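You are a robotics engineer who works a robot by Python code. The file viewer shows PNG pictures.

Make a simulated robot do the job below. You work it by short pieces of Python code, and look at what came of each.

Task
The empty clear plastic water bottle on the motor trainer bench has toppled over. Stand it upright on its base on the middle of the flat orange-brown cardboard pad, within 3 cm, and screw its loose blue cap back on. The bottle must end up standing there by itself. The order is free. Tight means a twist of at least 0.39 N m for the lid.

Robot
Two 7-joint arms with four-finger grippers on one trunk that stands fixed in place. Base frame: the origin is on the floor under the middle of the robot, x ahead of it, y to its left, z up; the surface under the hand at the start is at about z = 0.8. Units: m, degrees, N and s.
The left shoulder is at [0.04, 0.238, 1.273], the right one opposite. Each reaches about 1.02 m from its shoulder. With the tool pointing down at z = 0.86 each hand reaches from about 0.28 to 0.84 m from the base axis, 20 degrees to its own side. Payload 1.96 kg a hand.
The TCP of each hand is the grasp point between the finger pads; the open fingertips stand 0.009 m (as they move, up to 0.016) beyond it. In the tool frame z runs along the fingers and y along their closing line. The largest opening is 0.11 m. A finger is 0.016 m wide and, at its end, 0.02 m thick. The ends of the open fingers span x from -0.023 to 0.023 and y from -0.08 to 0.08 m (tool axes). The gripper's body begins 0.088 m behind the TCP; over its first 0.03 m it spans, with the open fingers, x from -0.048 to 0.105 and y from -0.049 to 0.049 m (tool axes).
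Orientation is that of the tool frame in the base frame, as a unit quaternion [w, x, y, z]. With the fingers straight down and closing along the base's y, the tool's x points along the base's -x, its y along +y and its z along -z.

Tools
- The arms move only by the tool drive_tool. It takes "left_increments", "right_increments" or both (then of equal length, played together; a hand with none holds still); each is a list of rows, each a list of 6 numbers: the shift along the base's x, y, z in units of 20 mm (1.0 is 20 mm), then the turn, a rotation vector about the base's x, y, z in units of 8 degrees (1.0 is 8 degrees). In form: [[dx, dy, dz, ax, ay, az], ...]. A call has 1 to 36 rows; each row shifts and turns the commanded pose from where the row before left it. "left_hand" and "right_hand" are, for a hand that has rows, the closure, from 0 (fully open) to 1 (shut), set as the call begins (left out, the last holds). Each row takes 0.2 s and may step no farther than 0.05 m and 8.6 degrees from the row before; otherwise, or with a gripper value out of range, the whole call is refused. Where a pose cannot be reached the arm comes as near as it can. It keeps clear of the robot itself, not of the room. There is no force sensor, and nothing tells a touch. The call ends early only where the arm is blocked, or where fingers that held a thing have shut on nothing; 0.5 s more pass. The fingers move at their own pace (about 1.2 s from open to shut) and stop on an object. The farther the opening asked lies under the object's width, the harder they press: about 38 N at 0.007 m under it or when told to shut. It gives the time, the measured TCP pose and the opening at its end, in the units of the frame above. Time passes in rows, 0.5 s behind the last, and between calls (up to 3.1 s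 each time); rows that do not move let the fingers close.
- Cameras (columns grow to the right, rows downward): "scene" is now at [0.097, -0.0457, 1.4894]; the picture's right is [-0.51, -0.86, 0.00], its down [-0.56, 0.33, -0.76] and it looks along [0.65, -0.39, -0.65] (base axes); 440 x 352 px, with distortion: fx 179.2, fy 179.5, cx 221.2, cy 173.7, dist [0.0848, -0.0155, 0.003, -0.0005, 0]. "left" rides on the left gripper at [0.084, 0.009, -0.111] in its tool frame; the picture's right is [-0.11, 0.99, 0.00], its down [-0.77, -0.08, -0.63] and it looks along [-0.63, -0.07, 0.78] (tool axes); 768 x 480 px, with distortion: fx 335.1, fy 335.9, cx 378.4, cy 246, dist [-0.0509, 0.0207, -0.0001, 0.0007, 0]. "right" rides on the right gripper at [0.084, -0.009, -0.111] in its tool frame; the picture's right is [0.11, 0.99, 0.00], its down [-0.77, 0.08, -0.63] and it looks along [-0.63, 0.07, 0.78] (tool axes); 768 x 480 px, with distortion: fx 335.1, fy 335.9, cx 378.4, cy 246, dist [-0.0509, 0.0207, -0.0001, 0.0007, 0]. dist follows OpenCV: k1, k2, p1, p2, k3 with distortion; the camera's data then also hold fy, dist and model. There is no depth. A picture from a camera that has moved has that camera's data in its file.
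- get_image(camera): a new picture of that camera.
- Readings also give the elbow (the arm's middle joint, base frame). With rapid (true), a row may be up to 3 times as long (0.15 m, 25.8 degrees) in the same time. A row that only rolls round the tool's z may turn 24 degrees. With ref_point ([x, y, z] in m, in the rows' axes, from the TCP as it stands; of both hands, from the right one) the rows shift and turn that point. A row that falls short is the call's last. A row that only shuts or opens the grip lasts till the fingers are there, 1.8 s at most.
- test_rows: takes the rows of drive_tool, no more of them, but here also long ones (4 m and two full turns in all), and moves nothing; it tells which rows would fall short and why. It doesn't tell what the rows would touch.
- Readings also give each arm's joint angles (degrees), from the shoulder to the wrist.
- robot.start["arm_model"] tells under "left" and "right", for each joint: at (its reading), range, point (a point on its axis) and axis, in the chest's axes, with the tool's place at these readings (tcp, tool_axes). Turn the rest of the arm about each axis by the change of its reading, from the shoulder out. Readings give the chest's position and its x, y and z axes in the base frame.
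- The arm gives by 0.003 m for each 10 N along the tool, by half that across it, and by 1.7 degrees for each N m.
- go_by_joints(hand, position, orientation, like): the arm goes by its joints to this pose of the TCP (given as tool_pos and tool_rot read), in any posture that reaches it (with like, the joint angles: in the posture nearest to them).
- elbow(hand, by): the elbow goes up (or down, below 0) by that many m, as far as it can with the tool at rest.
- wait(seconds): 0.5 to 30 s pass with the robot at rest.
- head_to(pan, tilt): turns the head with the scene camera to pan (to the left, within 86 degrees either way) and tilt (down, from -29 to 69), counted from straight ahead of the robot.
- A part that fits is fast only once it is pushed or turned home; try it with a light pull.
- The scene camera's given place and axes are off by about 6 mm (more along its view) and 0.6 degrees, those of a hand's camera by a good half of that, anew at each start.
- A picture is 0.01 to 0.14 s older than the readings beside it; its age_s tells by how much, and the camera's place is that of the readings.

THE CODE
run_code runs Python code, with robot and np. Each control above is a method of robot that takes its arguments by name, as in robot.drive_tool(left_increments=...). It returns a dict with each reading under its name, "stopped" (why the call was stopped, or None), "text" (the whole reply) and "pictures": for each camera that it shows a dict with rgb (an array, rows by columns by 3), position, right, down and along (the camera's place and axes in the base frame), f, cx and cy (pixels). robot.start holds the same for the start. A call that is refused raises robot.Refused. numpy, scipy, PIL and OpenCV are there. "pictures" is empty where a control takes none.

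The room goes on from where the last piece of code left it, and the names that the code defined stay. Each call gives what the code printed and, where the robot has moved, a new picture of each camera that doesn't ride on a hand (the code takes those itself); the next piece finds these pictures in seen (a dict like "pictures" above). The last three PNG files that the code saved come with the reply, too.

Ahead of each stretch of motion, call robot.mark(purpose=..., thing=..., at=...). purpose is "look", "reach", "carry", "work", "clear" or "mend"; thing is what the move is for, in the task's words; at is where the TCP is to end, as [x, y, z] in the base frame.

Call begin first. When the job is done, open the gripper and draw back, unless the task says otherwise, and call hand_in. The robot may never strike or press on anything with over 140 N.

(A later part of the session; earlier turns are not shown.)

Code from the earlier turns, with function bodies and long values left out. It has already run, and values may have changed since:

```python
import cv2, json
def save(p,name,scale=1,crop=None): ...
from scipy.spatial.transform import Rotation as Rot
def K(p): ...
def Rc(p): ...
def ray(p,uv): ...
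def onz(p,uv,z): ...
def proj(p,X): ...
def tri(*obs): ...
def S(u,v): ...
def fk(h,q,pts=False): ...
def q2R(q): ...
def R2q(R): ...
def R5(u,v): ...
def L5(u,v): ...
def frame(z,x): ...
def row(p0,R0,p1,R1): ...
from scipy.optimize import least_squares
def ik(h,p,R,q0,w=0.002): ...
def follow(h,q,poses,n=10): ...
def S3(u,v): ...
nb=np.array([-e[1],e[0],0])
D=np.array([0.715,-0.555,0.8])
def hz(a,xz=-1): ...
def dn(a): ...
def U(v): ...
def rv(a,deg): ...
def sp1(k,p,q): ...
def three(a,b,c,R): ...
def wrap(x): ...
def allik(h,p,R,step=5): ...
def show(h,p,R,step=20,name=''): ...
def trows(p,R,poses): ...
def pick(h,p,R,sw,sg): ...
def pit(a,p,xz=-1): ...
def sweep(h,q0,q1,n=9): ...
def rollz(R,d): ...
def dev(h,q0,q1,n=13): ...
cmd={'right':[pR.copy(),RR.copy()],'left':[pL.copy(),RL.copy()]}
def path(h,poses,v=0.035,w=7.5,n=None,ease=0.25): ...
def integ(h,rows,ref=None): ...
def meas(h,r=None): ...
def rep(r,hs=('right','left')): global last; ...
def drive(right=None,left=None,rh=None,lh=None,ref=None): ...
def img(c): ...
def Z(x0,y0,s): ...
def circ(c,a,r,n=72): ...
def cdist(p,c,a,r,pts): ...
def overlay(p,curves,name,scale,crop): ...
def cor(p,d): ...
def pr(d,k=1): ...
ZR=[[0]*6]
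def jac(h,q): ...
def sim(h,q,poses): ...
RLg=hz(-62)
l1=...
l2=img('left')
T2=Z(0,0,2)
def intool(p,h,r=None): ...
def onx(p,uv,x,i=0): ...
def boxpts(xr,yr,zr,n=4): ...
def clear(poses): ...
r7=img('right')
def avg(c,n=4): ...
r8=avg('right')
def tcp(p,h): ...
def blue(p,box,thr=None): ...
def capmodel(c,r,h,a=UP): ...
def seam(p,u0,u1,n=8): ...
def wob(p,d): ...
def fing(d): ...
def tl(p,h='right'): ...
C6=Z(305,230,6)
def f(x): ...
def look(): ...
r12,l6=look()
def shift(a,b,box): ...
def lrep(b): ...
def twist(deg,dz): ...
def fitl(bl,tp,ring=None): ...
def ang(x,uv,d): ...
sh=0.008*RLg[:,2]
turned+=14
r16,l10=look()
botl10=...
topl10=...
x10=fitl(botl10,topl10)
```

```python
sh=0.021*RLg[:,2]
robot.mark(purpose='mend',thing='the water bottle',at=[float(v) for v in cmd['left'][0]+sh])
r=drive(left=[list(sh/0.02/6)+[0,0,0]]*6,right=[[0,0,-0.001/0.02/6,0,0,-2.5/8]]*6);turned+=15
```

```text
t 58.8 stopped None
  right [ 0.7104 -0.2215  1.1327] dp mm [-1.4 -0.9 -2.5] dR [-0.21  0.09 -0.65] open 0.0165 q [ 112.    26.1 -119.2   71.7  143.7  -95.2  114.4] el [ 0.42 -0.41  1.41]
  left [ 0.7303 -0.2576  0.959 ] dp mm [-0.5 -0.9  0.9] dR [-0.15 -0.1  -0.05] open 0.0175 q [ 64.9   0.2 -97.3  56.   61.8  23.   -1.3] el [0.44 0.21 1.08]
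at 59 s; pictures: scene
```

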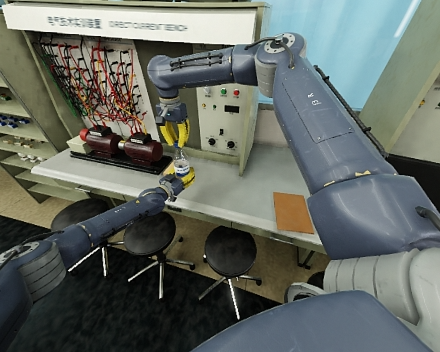

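```python
r17,l11=look();save(l11,'b.png',4,(240,130,540,480))
```

```text
R [ 0.712  -0.2205  1.1335] dp [ 0.2  0.2 -1.7] dR [-0.18 -0.05 -0.48]
L dp [ 12.8 -25.5  -0.9] dR [-0.13 -0.15  0.13]
mouth in tool [-0.6  0.4  3.5]
at 59 s; pictures: a.png, b.png
```

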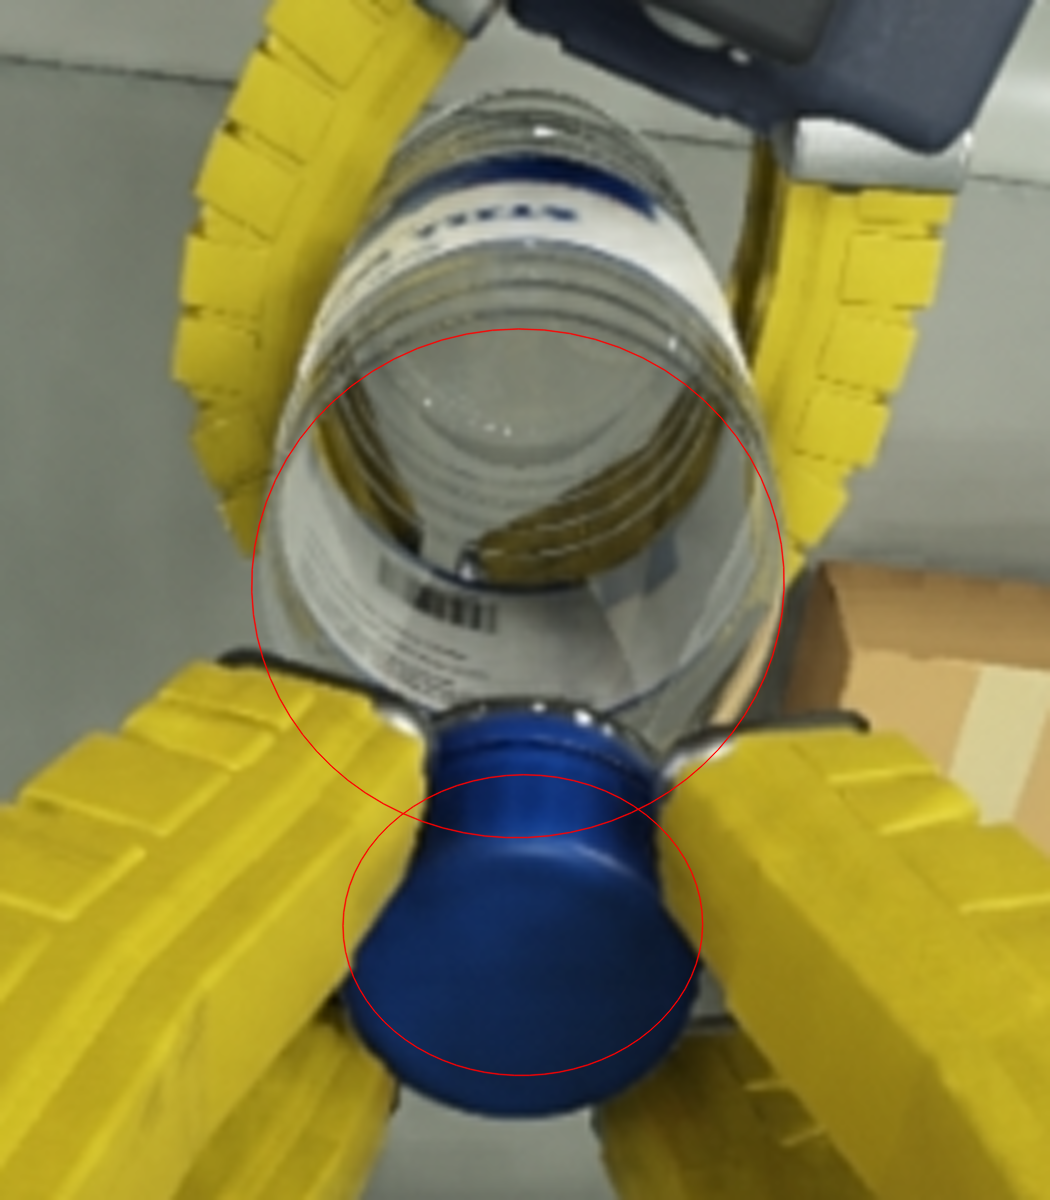

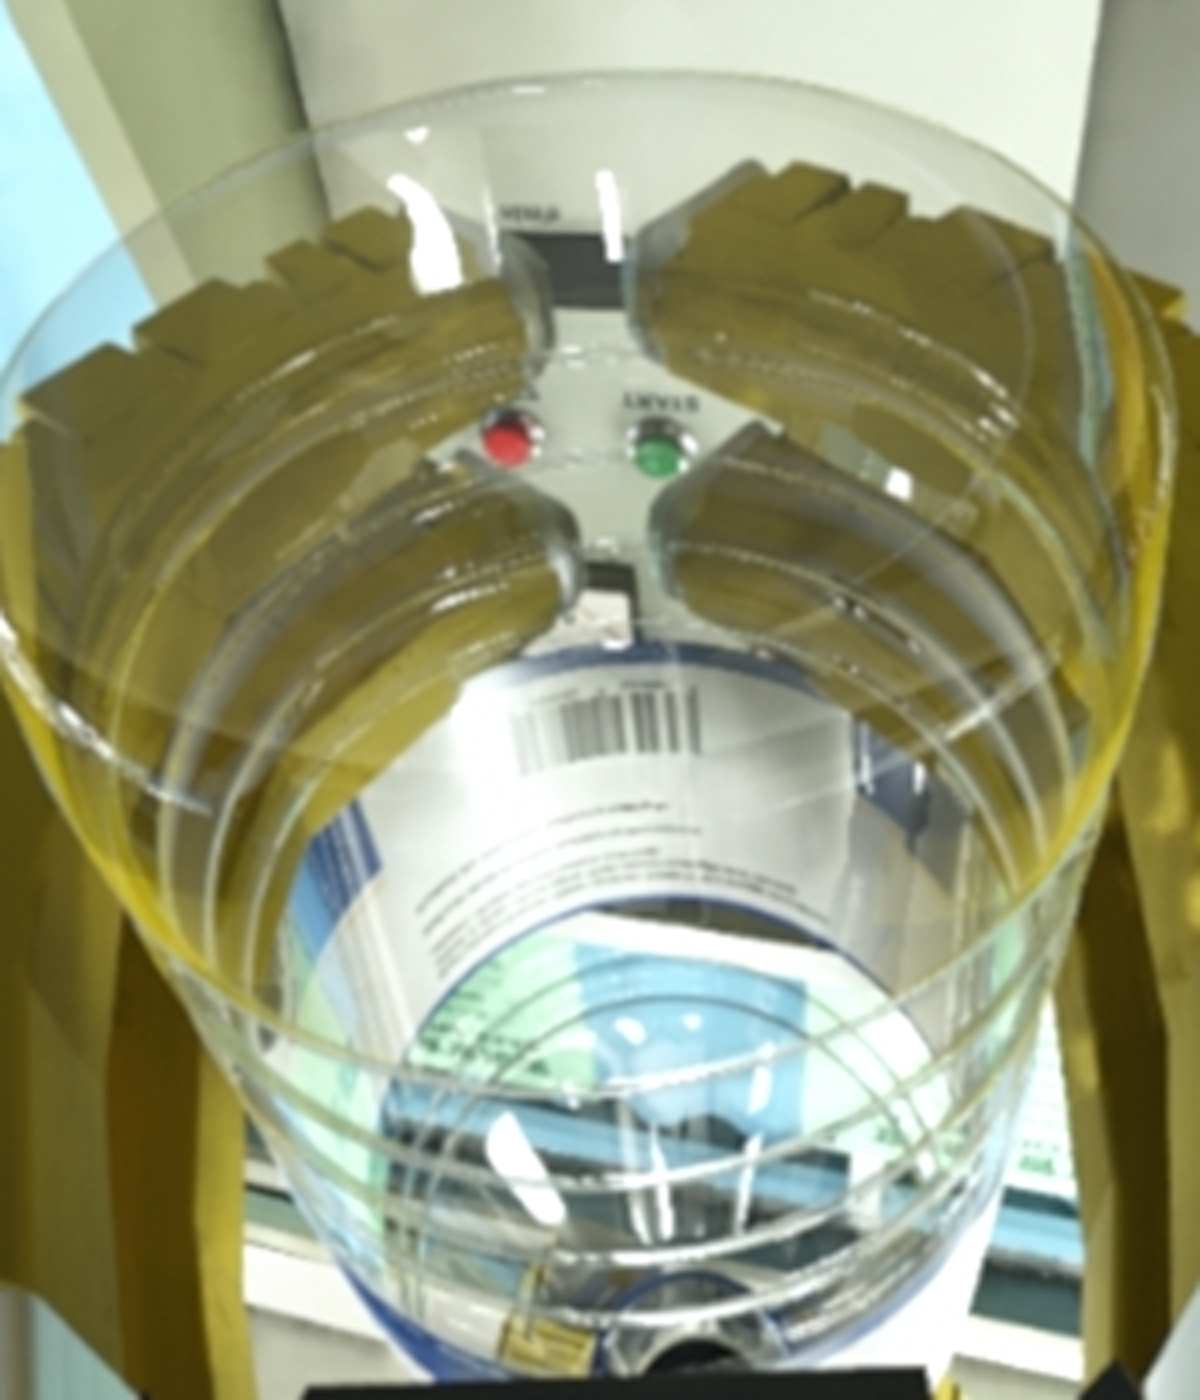

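```python
for nm,u1,u2 in [('armature knob',(718,42),(697,76)),('field knob',(856,30),(897,58)),('sill',(398,152),(316,187)),('load',(792,130),(802,198))]:
    X,er=tri((l1,T2(*u1)),(l2,T2(*u2)));print(nm,X,(X-D)@nb,np.round(er,1).ravel())
save(l6,'l.png',2);save(l11,'c.png',2)
```

```text
armature knob [ 0.8429 -0.5342  0.9272] -0.07350348093961015 [ 0.7  0.6 -1.  -0.8]
field knob [ 0.9434 -0.4813  0.9306] -0.10477363229933974 [-0.2  0.4  0.4 -0.6]
sill [ 0.5768 -1.1679  1.0405] -0.34690483011058015 [-0.4 -0.6  0.5  0.7]
load [ 0.8874 -0.5002  0.9981] -0.07970944701280651 [ 0. -0. -0.  0.]
at 59 s; pictures: l.png, c.png
```

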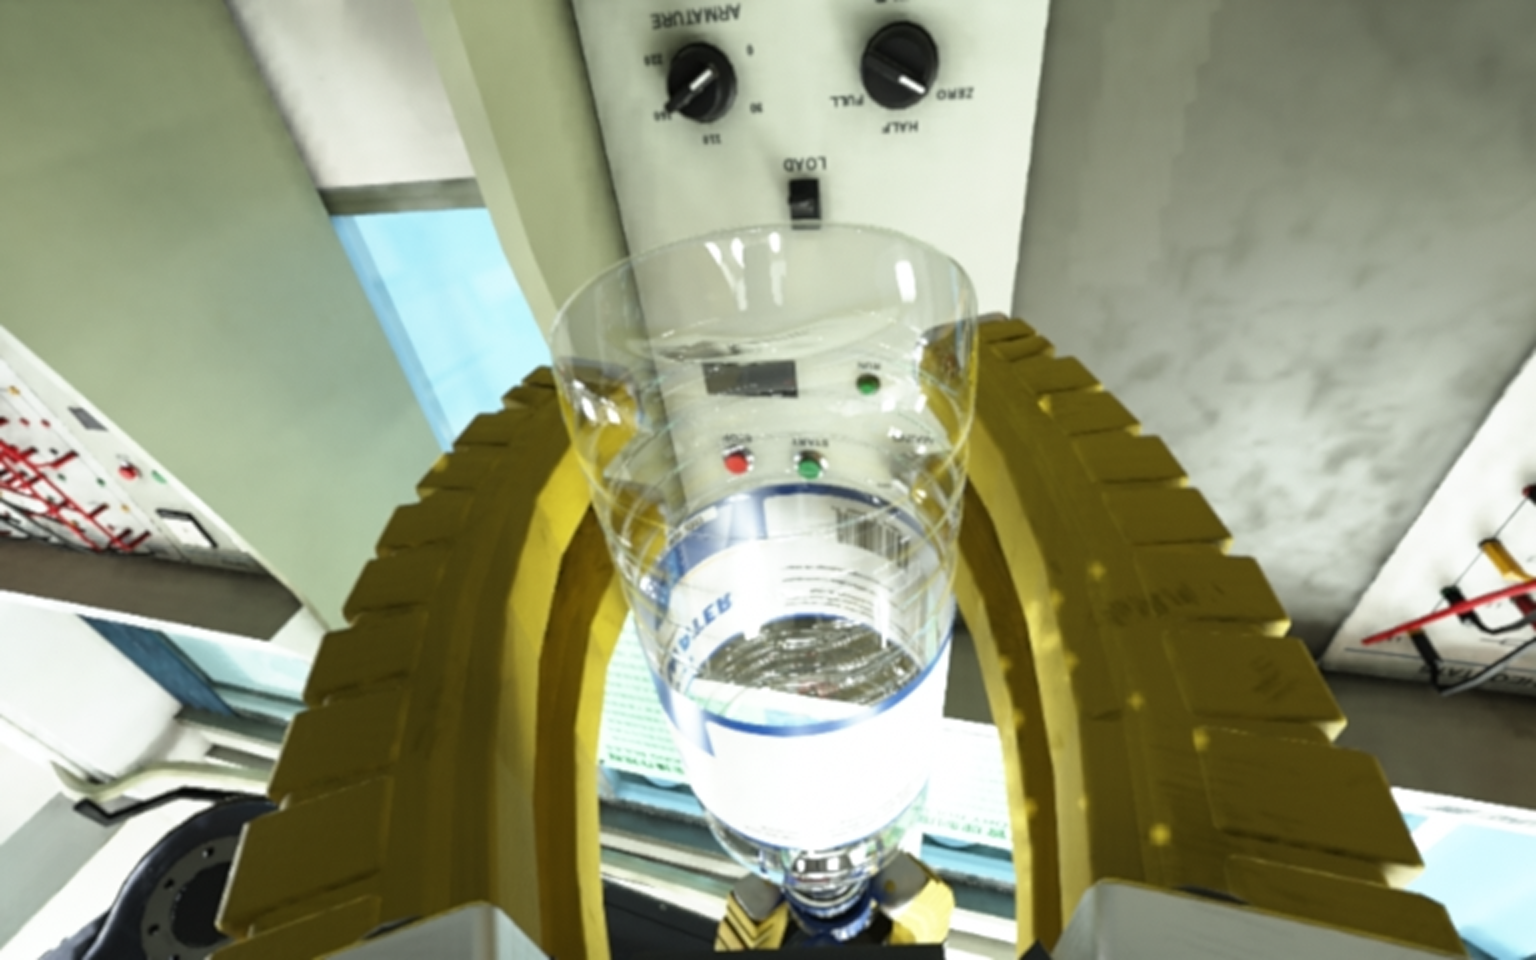

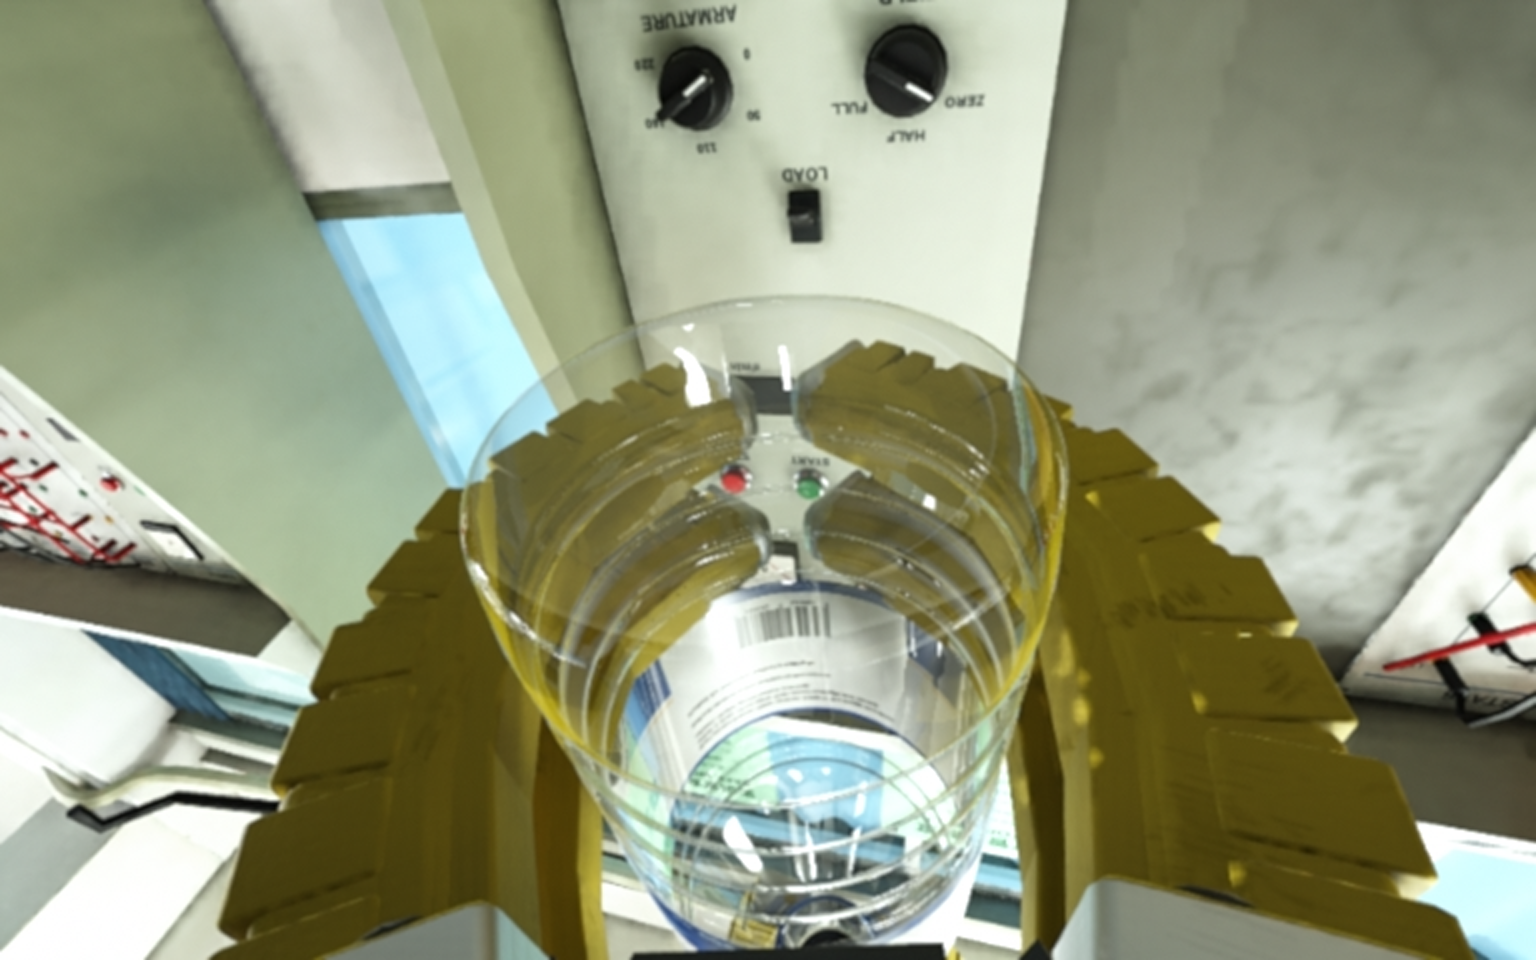

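```python
FE=[((701,82),-0.07),((898,65),-0.08),((705,22),-0.09),((806,168),-0.09),((898,125),-0.09),((712,142),-0.09),((325,200),-0.38),((476,192),-0.2),((180,528),-0.09),((128,470),-0.09),((85,417),-0.09),((40,470),-0.06),((110,535),-0.06),((90,810),-0.35),((185,785),-0.35),((1452,600),-0.07),((1490,555),-0.07),((1380,637),-0.04),((1325,665),-0.09),((215,700),-0.4)]
def track(a,b,uv,pred,w=13):
    A_=cv2.GaussianBlur(cv2.cvtColor(a['rgb'],cv2.COLOR_RGB2GRAY).astype(np.float32),(0,0),0.8);B_=cv2.GaussianBlur(cv2.cvtColor(b['rgb'],cv2.COLOR_RGB2GRAY).astype(np.float32),(0,0),0.8)
    x,y=uv;x0,y0=max(0,x-w),max(0,y-w);t=A_[y0:y+w+1,x0:x+w+1];W=np.array([[1,0,x0+pred[0]-x],[0,1,y0+pred[1]-y]],np.float32)
    try: v,W=cv2.findTransformECC(t,B_,W,cv2.MOTION_TRANSLATION,(3,80,1e-6),None,1)
    except cv2.error: return None
    return np.array([W[0,2]-x0+x,W[1,2]-y0+y]) if v>0.9 else None
XF=[]
for u,n_ in FE:
    d=ray(l6,(u[0]//2,u[1]//2));o=l6['position'];XF.append(o+d*(n_-(o-D)@nb)/(d@nb))
def vo(a,b,h='left',XF=XF):
    Xs=[];us=[]
    for X in XF:
        u=np.round(proj(a,X)[0]).astype(int)
        if not(5<u[0]<762 and 5<u[1]<474): continue
        X2=a['position']+ray(a,u)*np.linalg.norm(X-a['position']);v=track(a,b,u,proj(b,X2)[0])
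        if v is not None: Xs.append(X2);us.append(v)
    c=tcp(a,h)[0]
    def f(x):
        q=wob(a,x);q['position']=c+x[:3]/1000+Rot.from_rotvec(np.radians(x[3:])).apply(a['position']-c);return (proj(q,Xs)-us).ravel()
    s=least_squares(f,np.zeros(6),loss='soft_l1',f_scale=0.1);return 'n',len(Xs),'mm',s.x[:3].round(2),'deg',s.x[3:].round(3),'res',np.median(abs(s.fun)).round(2)
for k in ('l3','l4','l5','l7','l8','l9','l10','l11'): print(k,*vo(l6,globals()[k]))
```

```text
l3 n 17 mm [ 0.77 -0.74 -0.22] deg [0.029 0.131 0.206] res 0.06
l4 n 17 mm [0.09 0.12 0.01] deg [ 0.005 -0.016  0.005] res 0.04
l5 n 20 mm [-0.07  0.01  0.1 ] deg [ 0.003 -0.016  0.005] res 0.02
l7 n 19 mm [ 0.13 -0.1   0.81] deg [-0.069  0.189 -0.025] res 0.04
l8 n 20 mm [ 0.42  0.71 -0.16] deg [-0.208  0.398 -0.034] res 0.06
l9 n 20 mm [-0.13 -0.31  0.4 ] deg [ 0.246 -0.003 -0.251] res 0.06
l10 n 19 mm [ 4.18 -7.12 -0.85] deg [ 0.158 -0.014  0.193] res 0.13
l11 n 19 mm [ 12.11 -23.07  -1.22] deg [-0.31  -0.166  0.256] res 0.27
at 59 s; pictures: none, as the robot has not moved
```

```python
ct=tl(r8)
for u in [(866,505),(872,535),(888,585),(915,650),(935,730),(945,820)]: print(onx(ct,T2(*u),-0.020))
ct=tl(r7)
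for u in [(973,515),(968,570),(968,620),(968,700),(963,800),(956,900)]: print(onx(ct,T2(*u),-0.020))
E4=Z(240,130,4)
botl11=[E4(*u) for u in [(275,930),(310,845),(400,745),(520,660),(650,641),(780,660),(900,740),(965,820),(380,1310),(440,1365),(900,1320),(950,1265)]]
topl11=[E4(*u) for u in [(385,1100),(420,1030),(480,960),(560,915),(660,897),(760,912),(840,950),(920,1030)]]
x11=fitl(botl11,topl11);print(x11)
save(r8,'a.png',8,(420,165,560,340))
```

```text
[-0.02    0.0264  0.0172]
[-0.02    0.0265  0.0065]
[-0.02    0.0279 -0.009 ]
[-0.02    0.0307 -0.0258]
[-0.02    0.0311 -0.043 ]
[-0.02    0.0295 -0.0588]
[-0.02    0.0531  0.0168]
[-0.02    0.047  -0.0026]
[-0.02    0.0434 -0.0172]
[-0.02    0.0387 -0.0365]
[-0.02    0.0332 -0.0554]
[-0.02    0.0287 -0.0703]
[-17.3188   4.7013 -50.5634  -0.8404 -96.6998]
at 59 s; pictures: a.png
```

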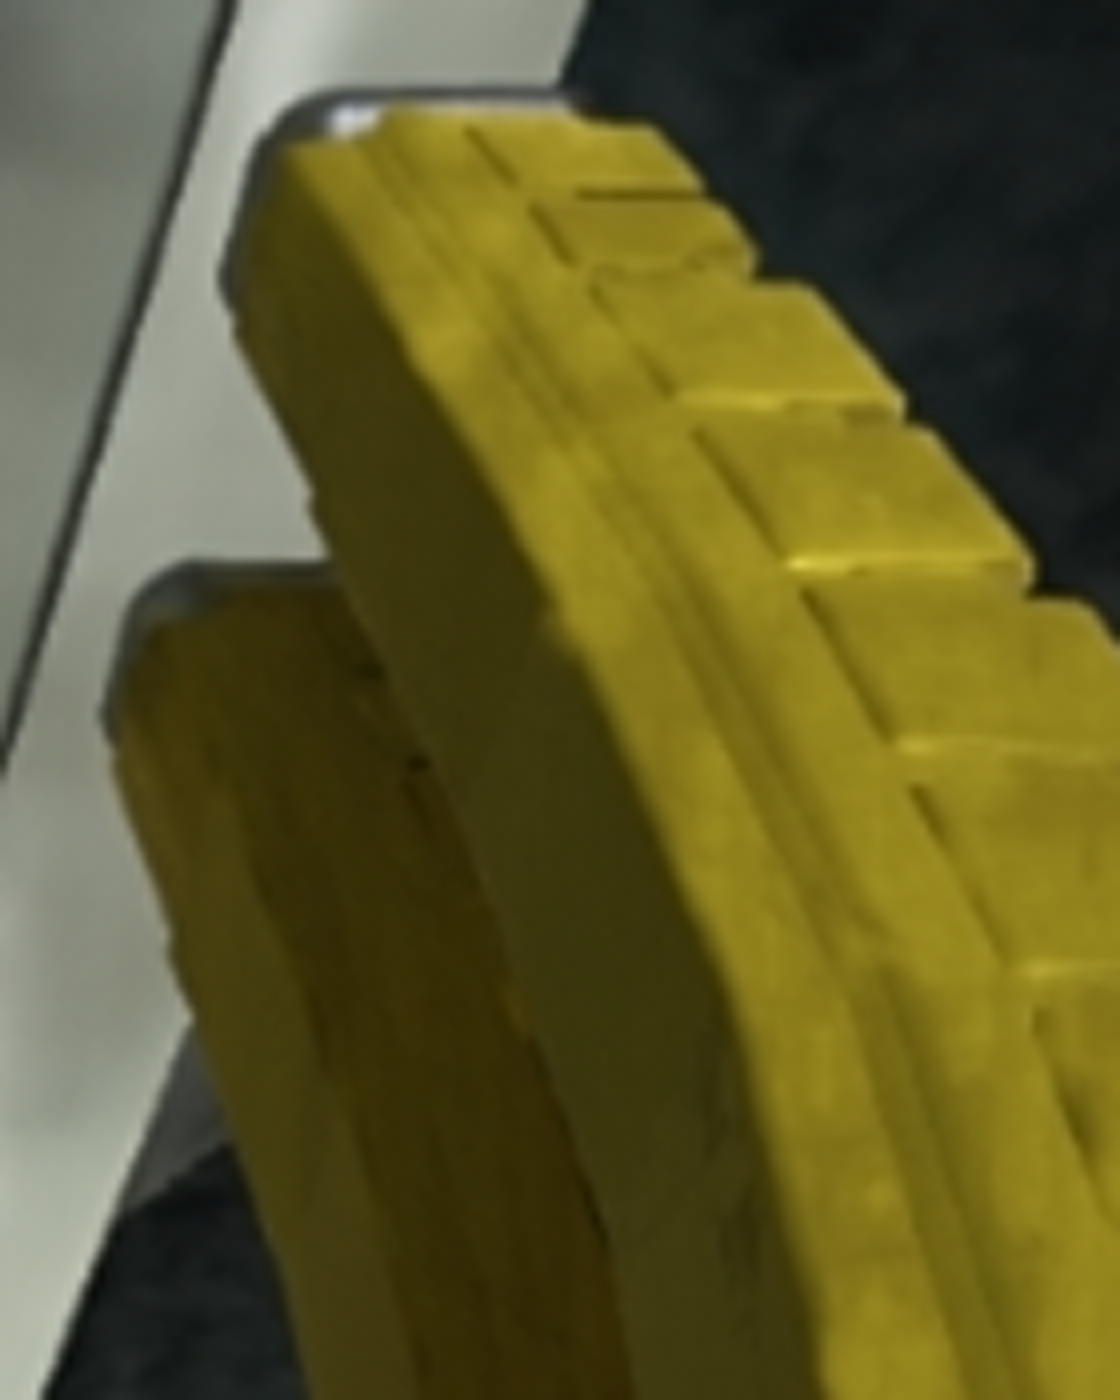

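```python
T=cmd['left'][0]-0.0475*RLg[:,2]
robot.mark(purpose='mend',thing='the water bottle',at=[float(v) for v in T])
r=drive(left=ZR,lh=0.23)
r=drive(left=path('left',[(T,RLg)],v=0.016))
```

```text
t 60.3 stopped None
  right [ 0.7114 -0.2224  1.1338] dp mm [-0.4 -1.8 -1.4] dR [-0.26 -0.01 -0.29] open 0.0165 q [ 111.9   26.2 -119.1   71.8  143.5  -95.   114.2] el [ 0.43 -0.4   1.41]
  left [ 0.73   -0.258   0.9594] dp mm [-0.8 -1.3  1.3] dR [-0.26 -0.12  0.06] open 0.0854 q [ 64.7   0.3 -96.7  56.3  62.1  22.3  -1.9] el [0.44 0.21 1.08]
t 61.6 stopped None
  right [ 0.7114 -0.2224  1.134 ] dp mm [-0.4 -1.8 -1.2] dR [-0.26 -0.01 -0.29] open 0.0165 q [ 111.9   26.1 -119.1   71.8  143.5  -95.   114.2] el [ 0.43 -0.4   1.41]
  left [ 0.7077 -0.2147  0.9573] dp mm [-0.8  0.1 -0.8] dR [0.   0.   0.24] open 0.0854 q [ 61.2   8.  -91.1  68.   67.3  17.4 -11. ] el [0.43 0.27 1.06]
at 62 s; pictures: scene
```

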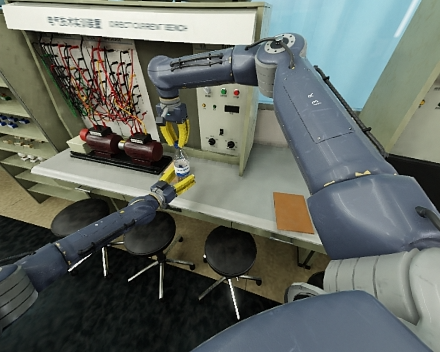

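```python
r18,l12=look();save(l12,'b.png',6,(305,200,490,465));print(vo(l6,l12))
```

```text
R [ 0.7116 -0.2204  1.1338] dp [-0.3  0.2 -1.4] dR [-0.25 -0.05 -0.31]
L dp [-9.6 16.6 -2.4] dR [-0.07 -0.08  0.34]
mouth in tool [-0.9  0.7  3.8]
('n', 19, 'mm', array([-7.69, 15.56, -2.37]), 'deg', array([-0.189, -0.144,  0.274]), 'res', np.float64(0.13))
at 62 s; pictures: a.png, b.png
```

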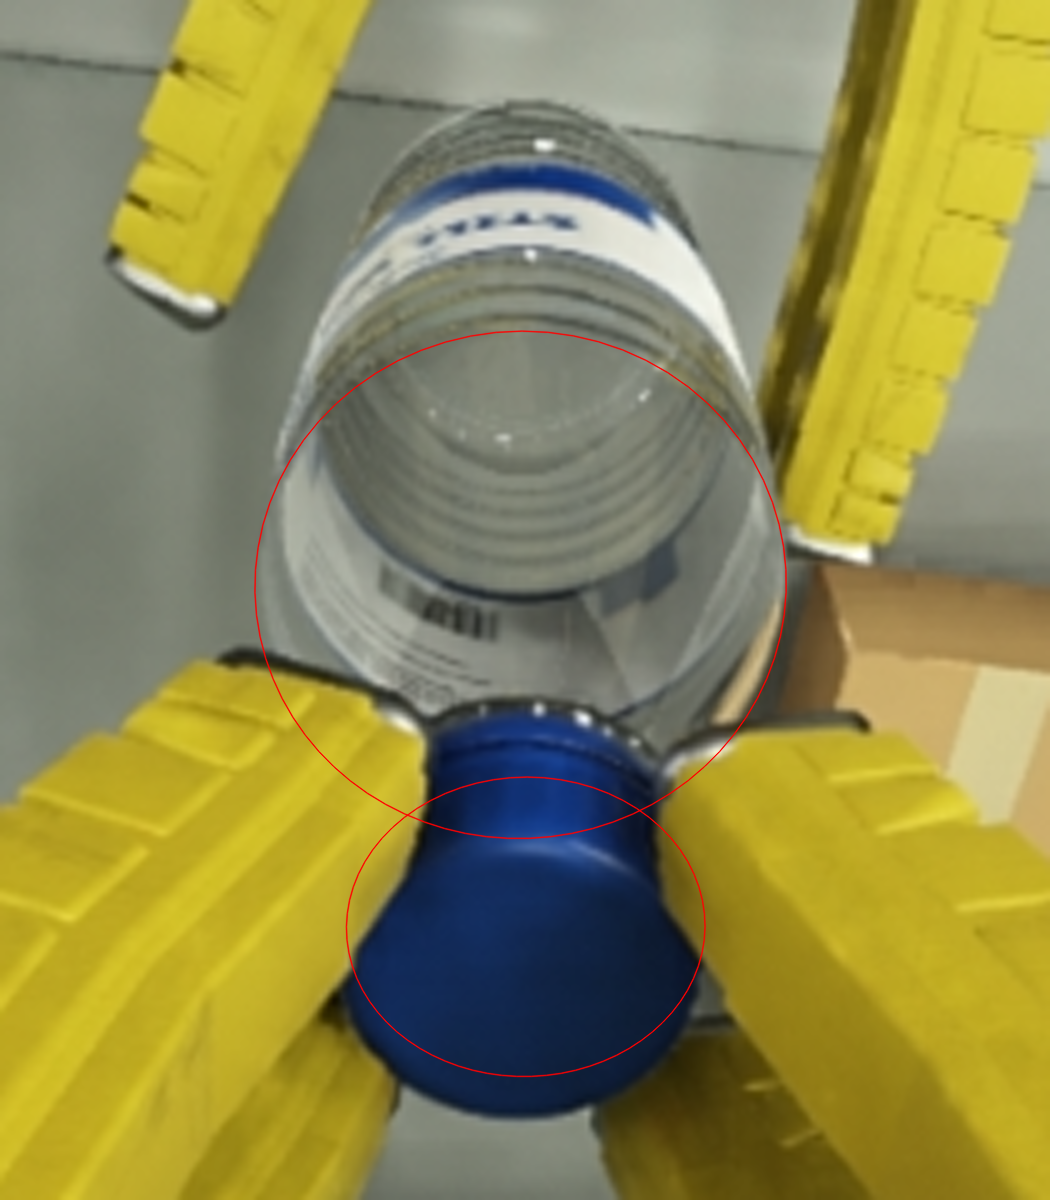

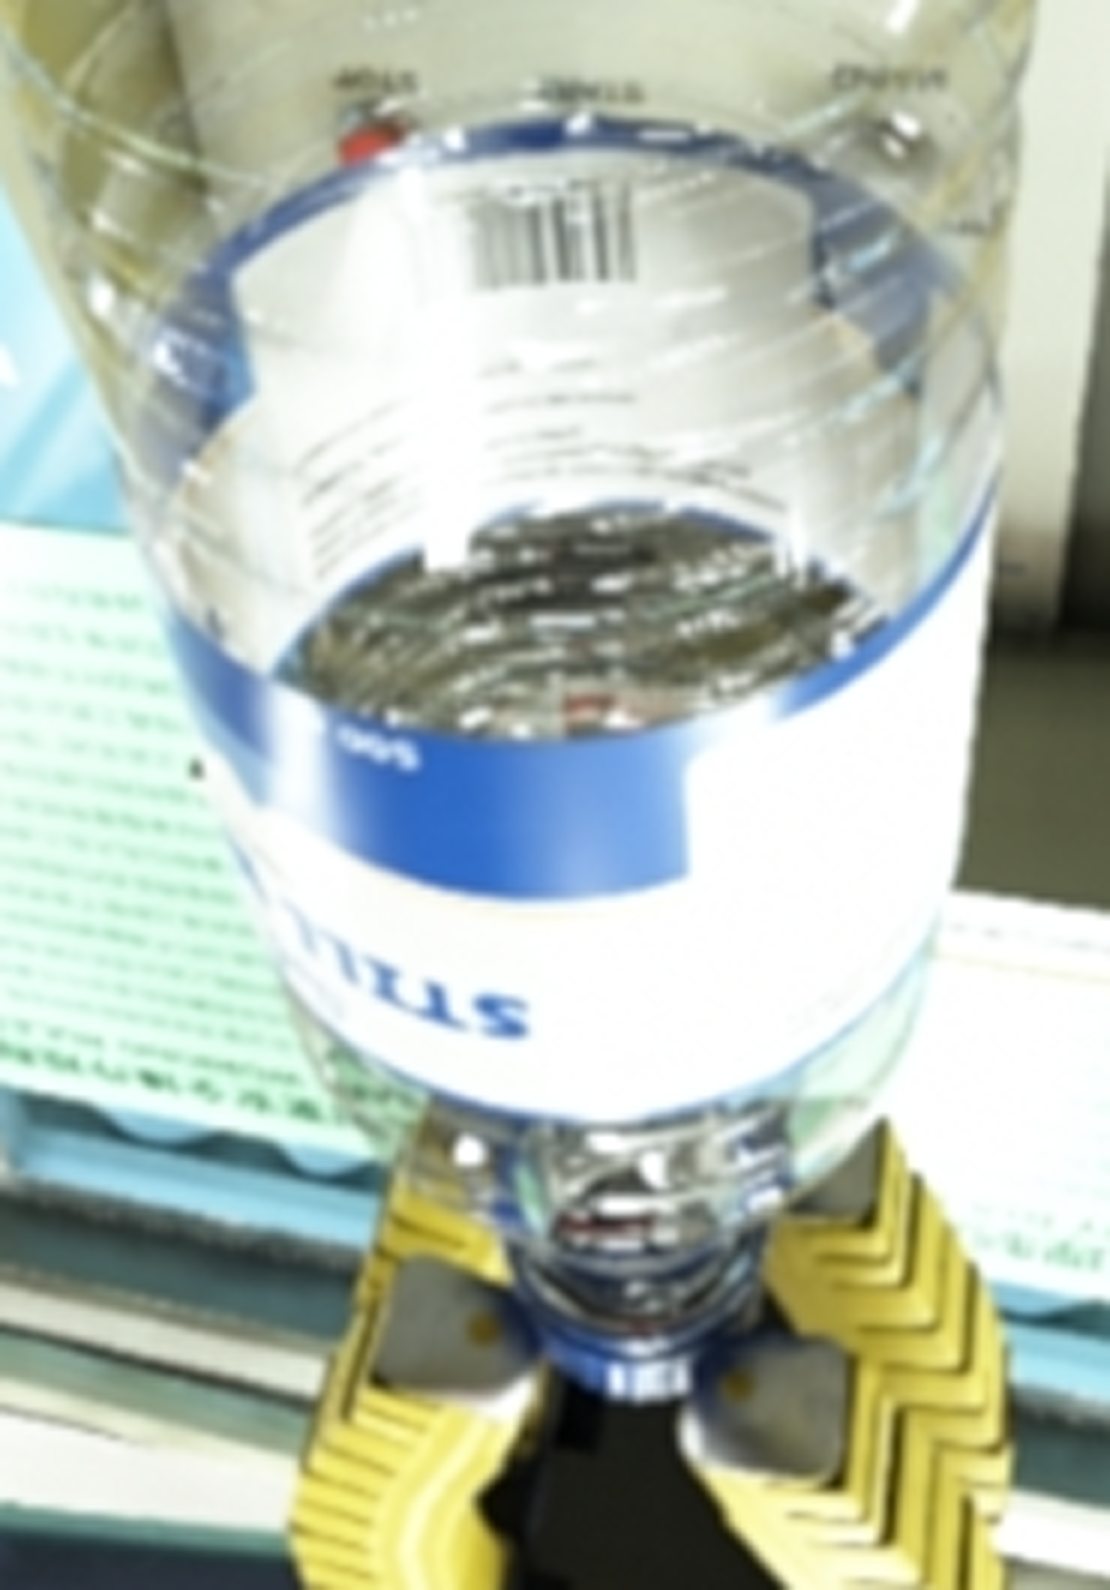

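```python
F6=Z(305,200,6)
botl12=[F6(*u) for u in [(150,335),(230,232),(340,162),(500,118),(640,115),(800,160),(950,280),(985,500),(900,610),(800,680),(650,732),(540,740),(420,728),(280,682),(180,610)]]
topl12=[F6(*u) for u in [(285,665),(350,595),(410,552),(560,508),(680,512),(830,585),(330,1025),(430,1090),(560,1122),(700,1113),(820,1055),(910,975)]]
x12=fitl(botl12,topl12);print(x12)
if -9<x12[2]<2 and abs(x12[1]-5)<2.5:
    r=drive(left=ZR,lh=0.62)
```

```text
[-14.1224   6.363   -1.4485   3.5855 -36.075 ]
t 62.7 stopped None
  right [ 0.7117 -0.2226  1.134 ] dp mm [-0.1 -2.  -1.2] dR [-0.21  0.09 -0.9 ] open 0.0165 q [ 112.    26.1 -119.3   71.7  143.5  -95.   114.6] el [ 0.43 -0.41  1.41]
  left [ 0.7085 -0.2144  0.9566] dp mm [ 0.   0.4 -1.5] dR [-0.13 -0.21  0.42] open 0.0603 q [ 60.6   8.  -90.2  68.   67.5  17.  -12. ] el [0.43 0.27 1.06]
at 63 s; pictures: scene
```

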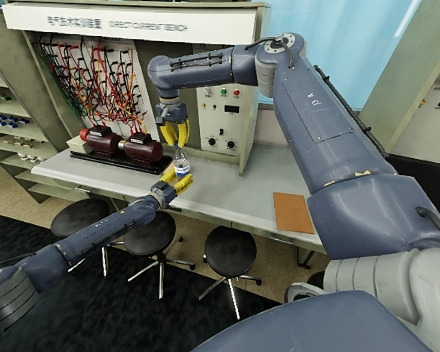

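```python
r19,l13=look();save(l13,'b.png',2);print(vo(l12,l13))
def slip(b,a): print('bottle in left',shift(l12,b,(345,315,430,378)),'bottle in right',shift(r18,a,(358,62,415,80)))
slip(l13,r19)
```

```text
R [ 0.7134 -0.222   1.1315] dp [ 1.5 -1.3 -3.7] dR [-0.14  0.01 -0.81]
L dp [-9.8 17.9 -1. ] dR [ 0.01 -0.31  0.81]
mouth in tool [1.4 0.4 1.5]
('n', 19, 'mm', array([ 0.67,  0.42, -0.54]), 'deg', array([-0.036, -0.289,  0.375]), 'res', np.float64(0.1))
bottle in left [-0.57 -1.6   0.99] bottle in right [-0.25  0.58  0.99]
at 63 s; pictures: a.png, b.png
```

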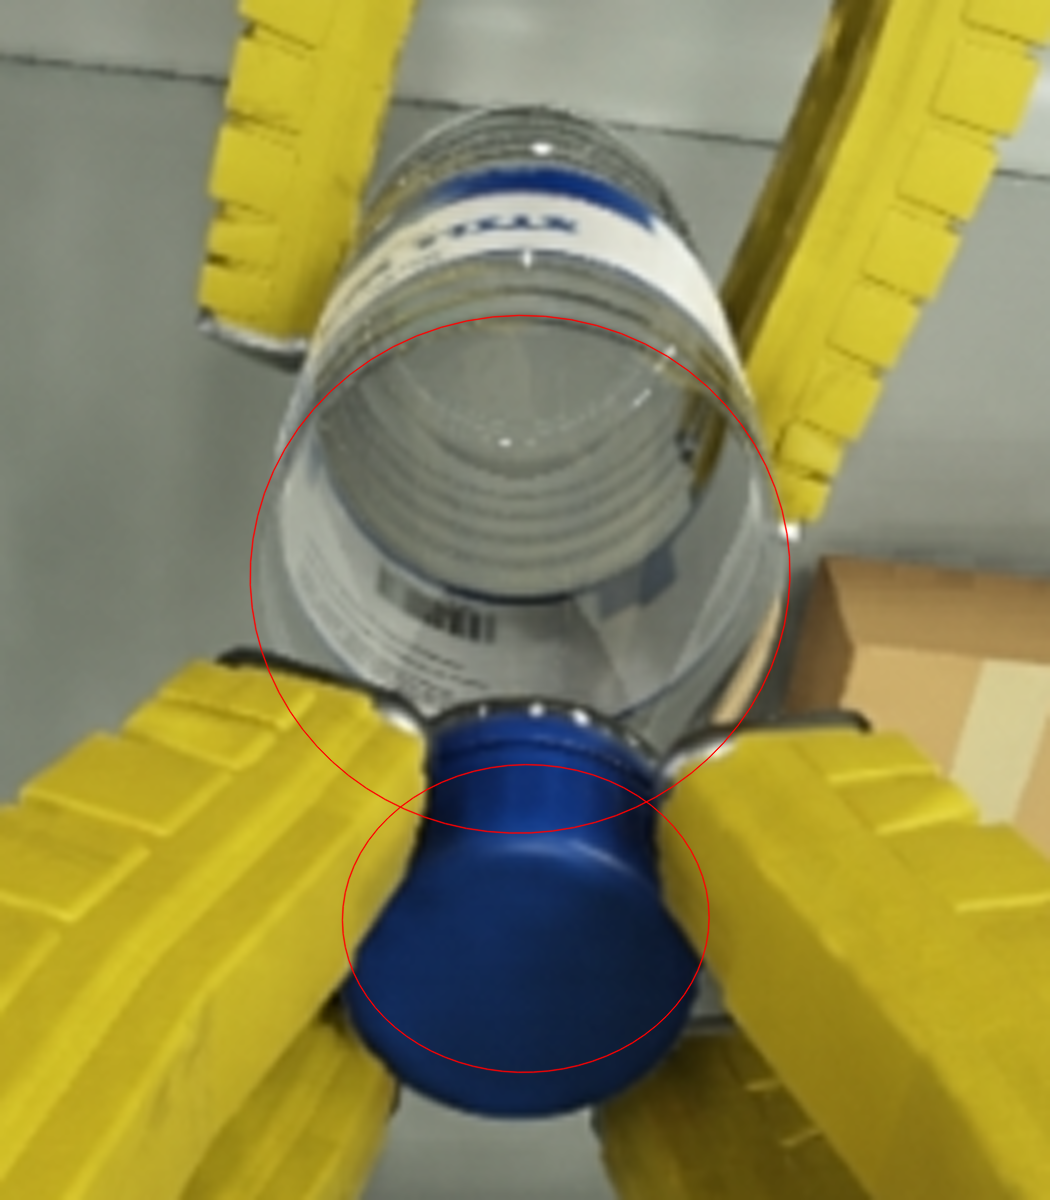

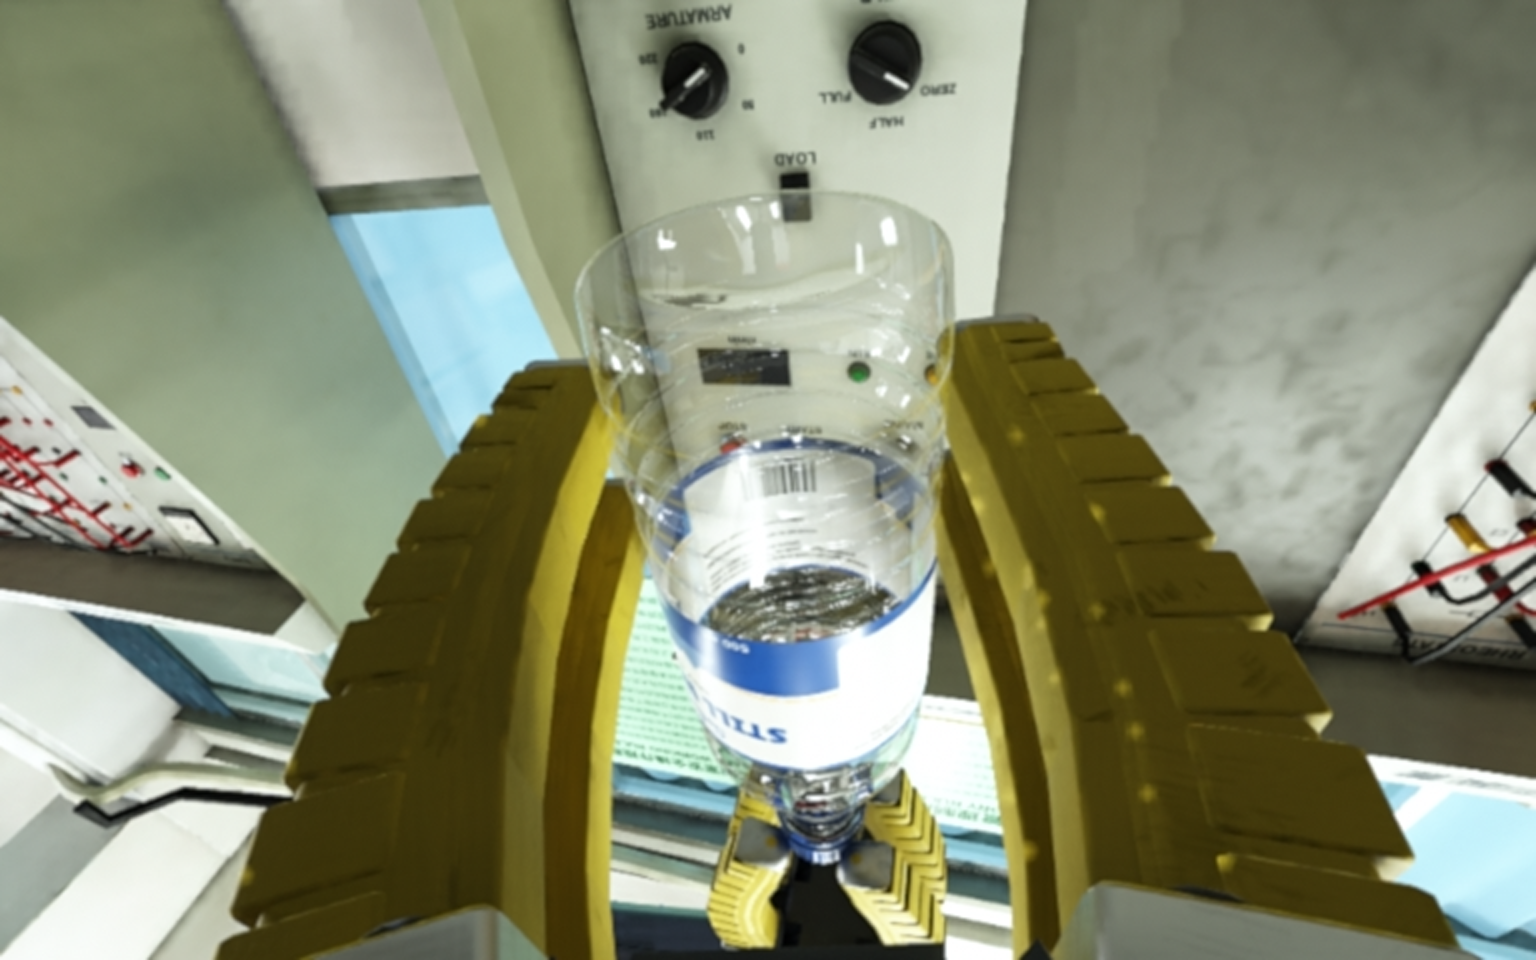

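```python
robot.mark(purpose='work',thing='the blue cap',at=[float(v) for v in cmd['right'][0]])
r=drive(right=[[0,0,0,0,0,-7/3/8]]*3);turned+=7
```

```text
t 63.7 stopped None
  right [ 0.7112 -0.2205  1.1339] dp mm [-0.6  0.1 -1.3] dR [0.05 0.1  1.02] open 0.0165 q [ 111.8   26.2 -118.8   71.6  143.7  -95.4  119.9] el [ 0.42 -0.41  1.41]
  left [ 0.7079 -0.2137  0.9589] dp mm [-0.6  1.1  0.8] dR [ 0.    0.   -1.07] open 0.0609 q [ 63.    8.  -94.2  67.5  65.6  19.5  -7.7] el [0.43 0.27 1.07]
at 64 s; pictures: scene
```

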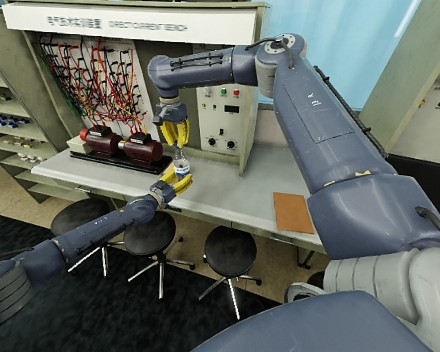

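```python
r20,l14=look();save(l14,'b.png',2);print(vo(l12,l14));slip(l14,r20);save(r20,'r.png',2)
```

```text
R [ 0.7118 -0.2211  1.1346] dp [ 0.  -0.4 -0.6] dR [0.09 0.06 1.01]
L dp [-11.1  17.9  -1.7] dR [ 0.03  0.1  -0.79]
mouth in tool [-0.2  0.9  4.6]
('n', 19, 'mm', array([-0.69,  0.79,  0.34]), 'deg', array([ 0.024,  0.118, -1.167]), 'res', np.float64(0.11))
bottle in left [-0.14 -0.56  0.96] bottle in right [-1.9   0.18  0.98]
at 64 s; pictures: a.png, b.png, r.png
```

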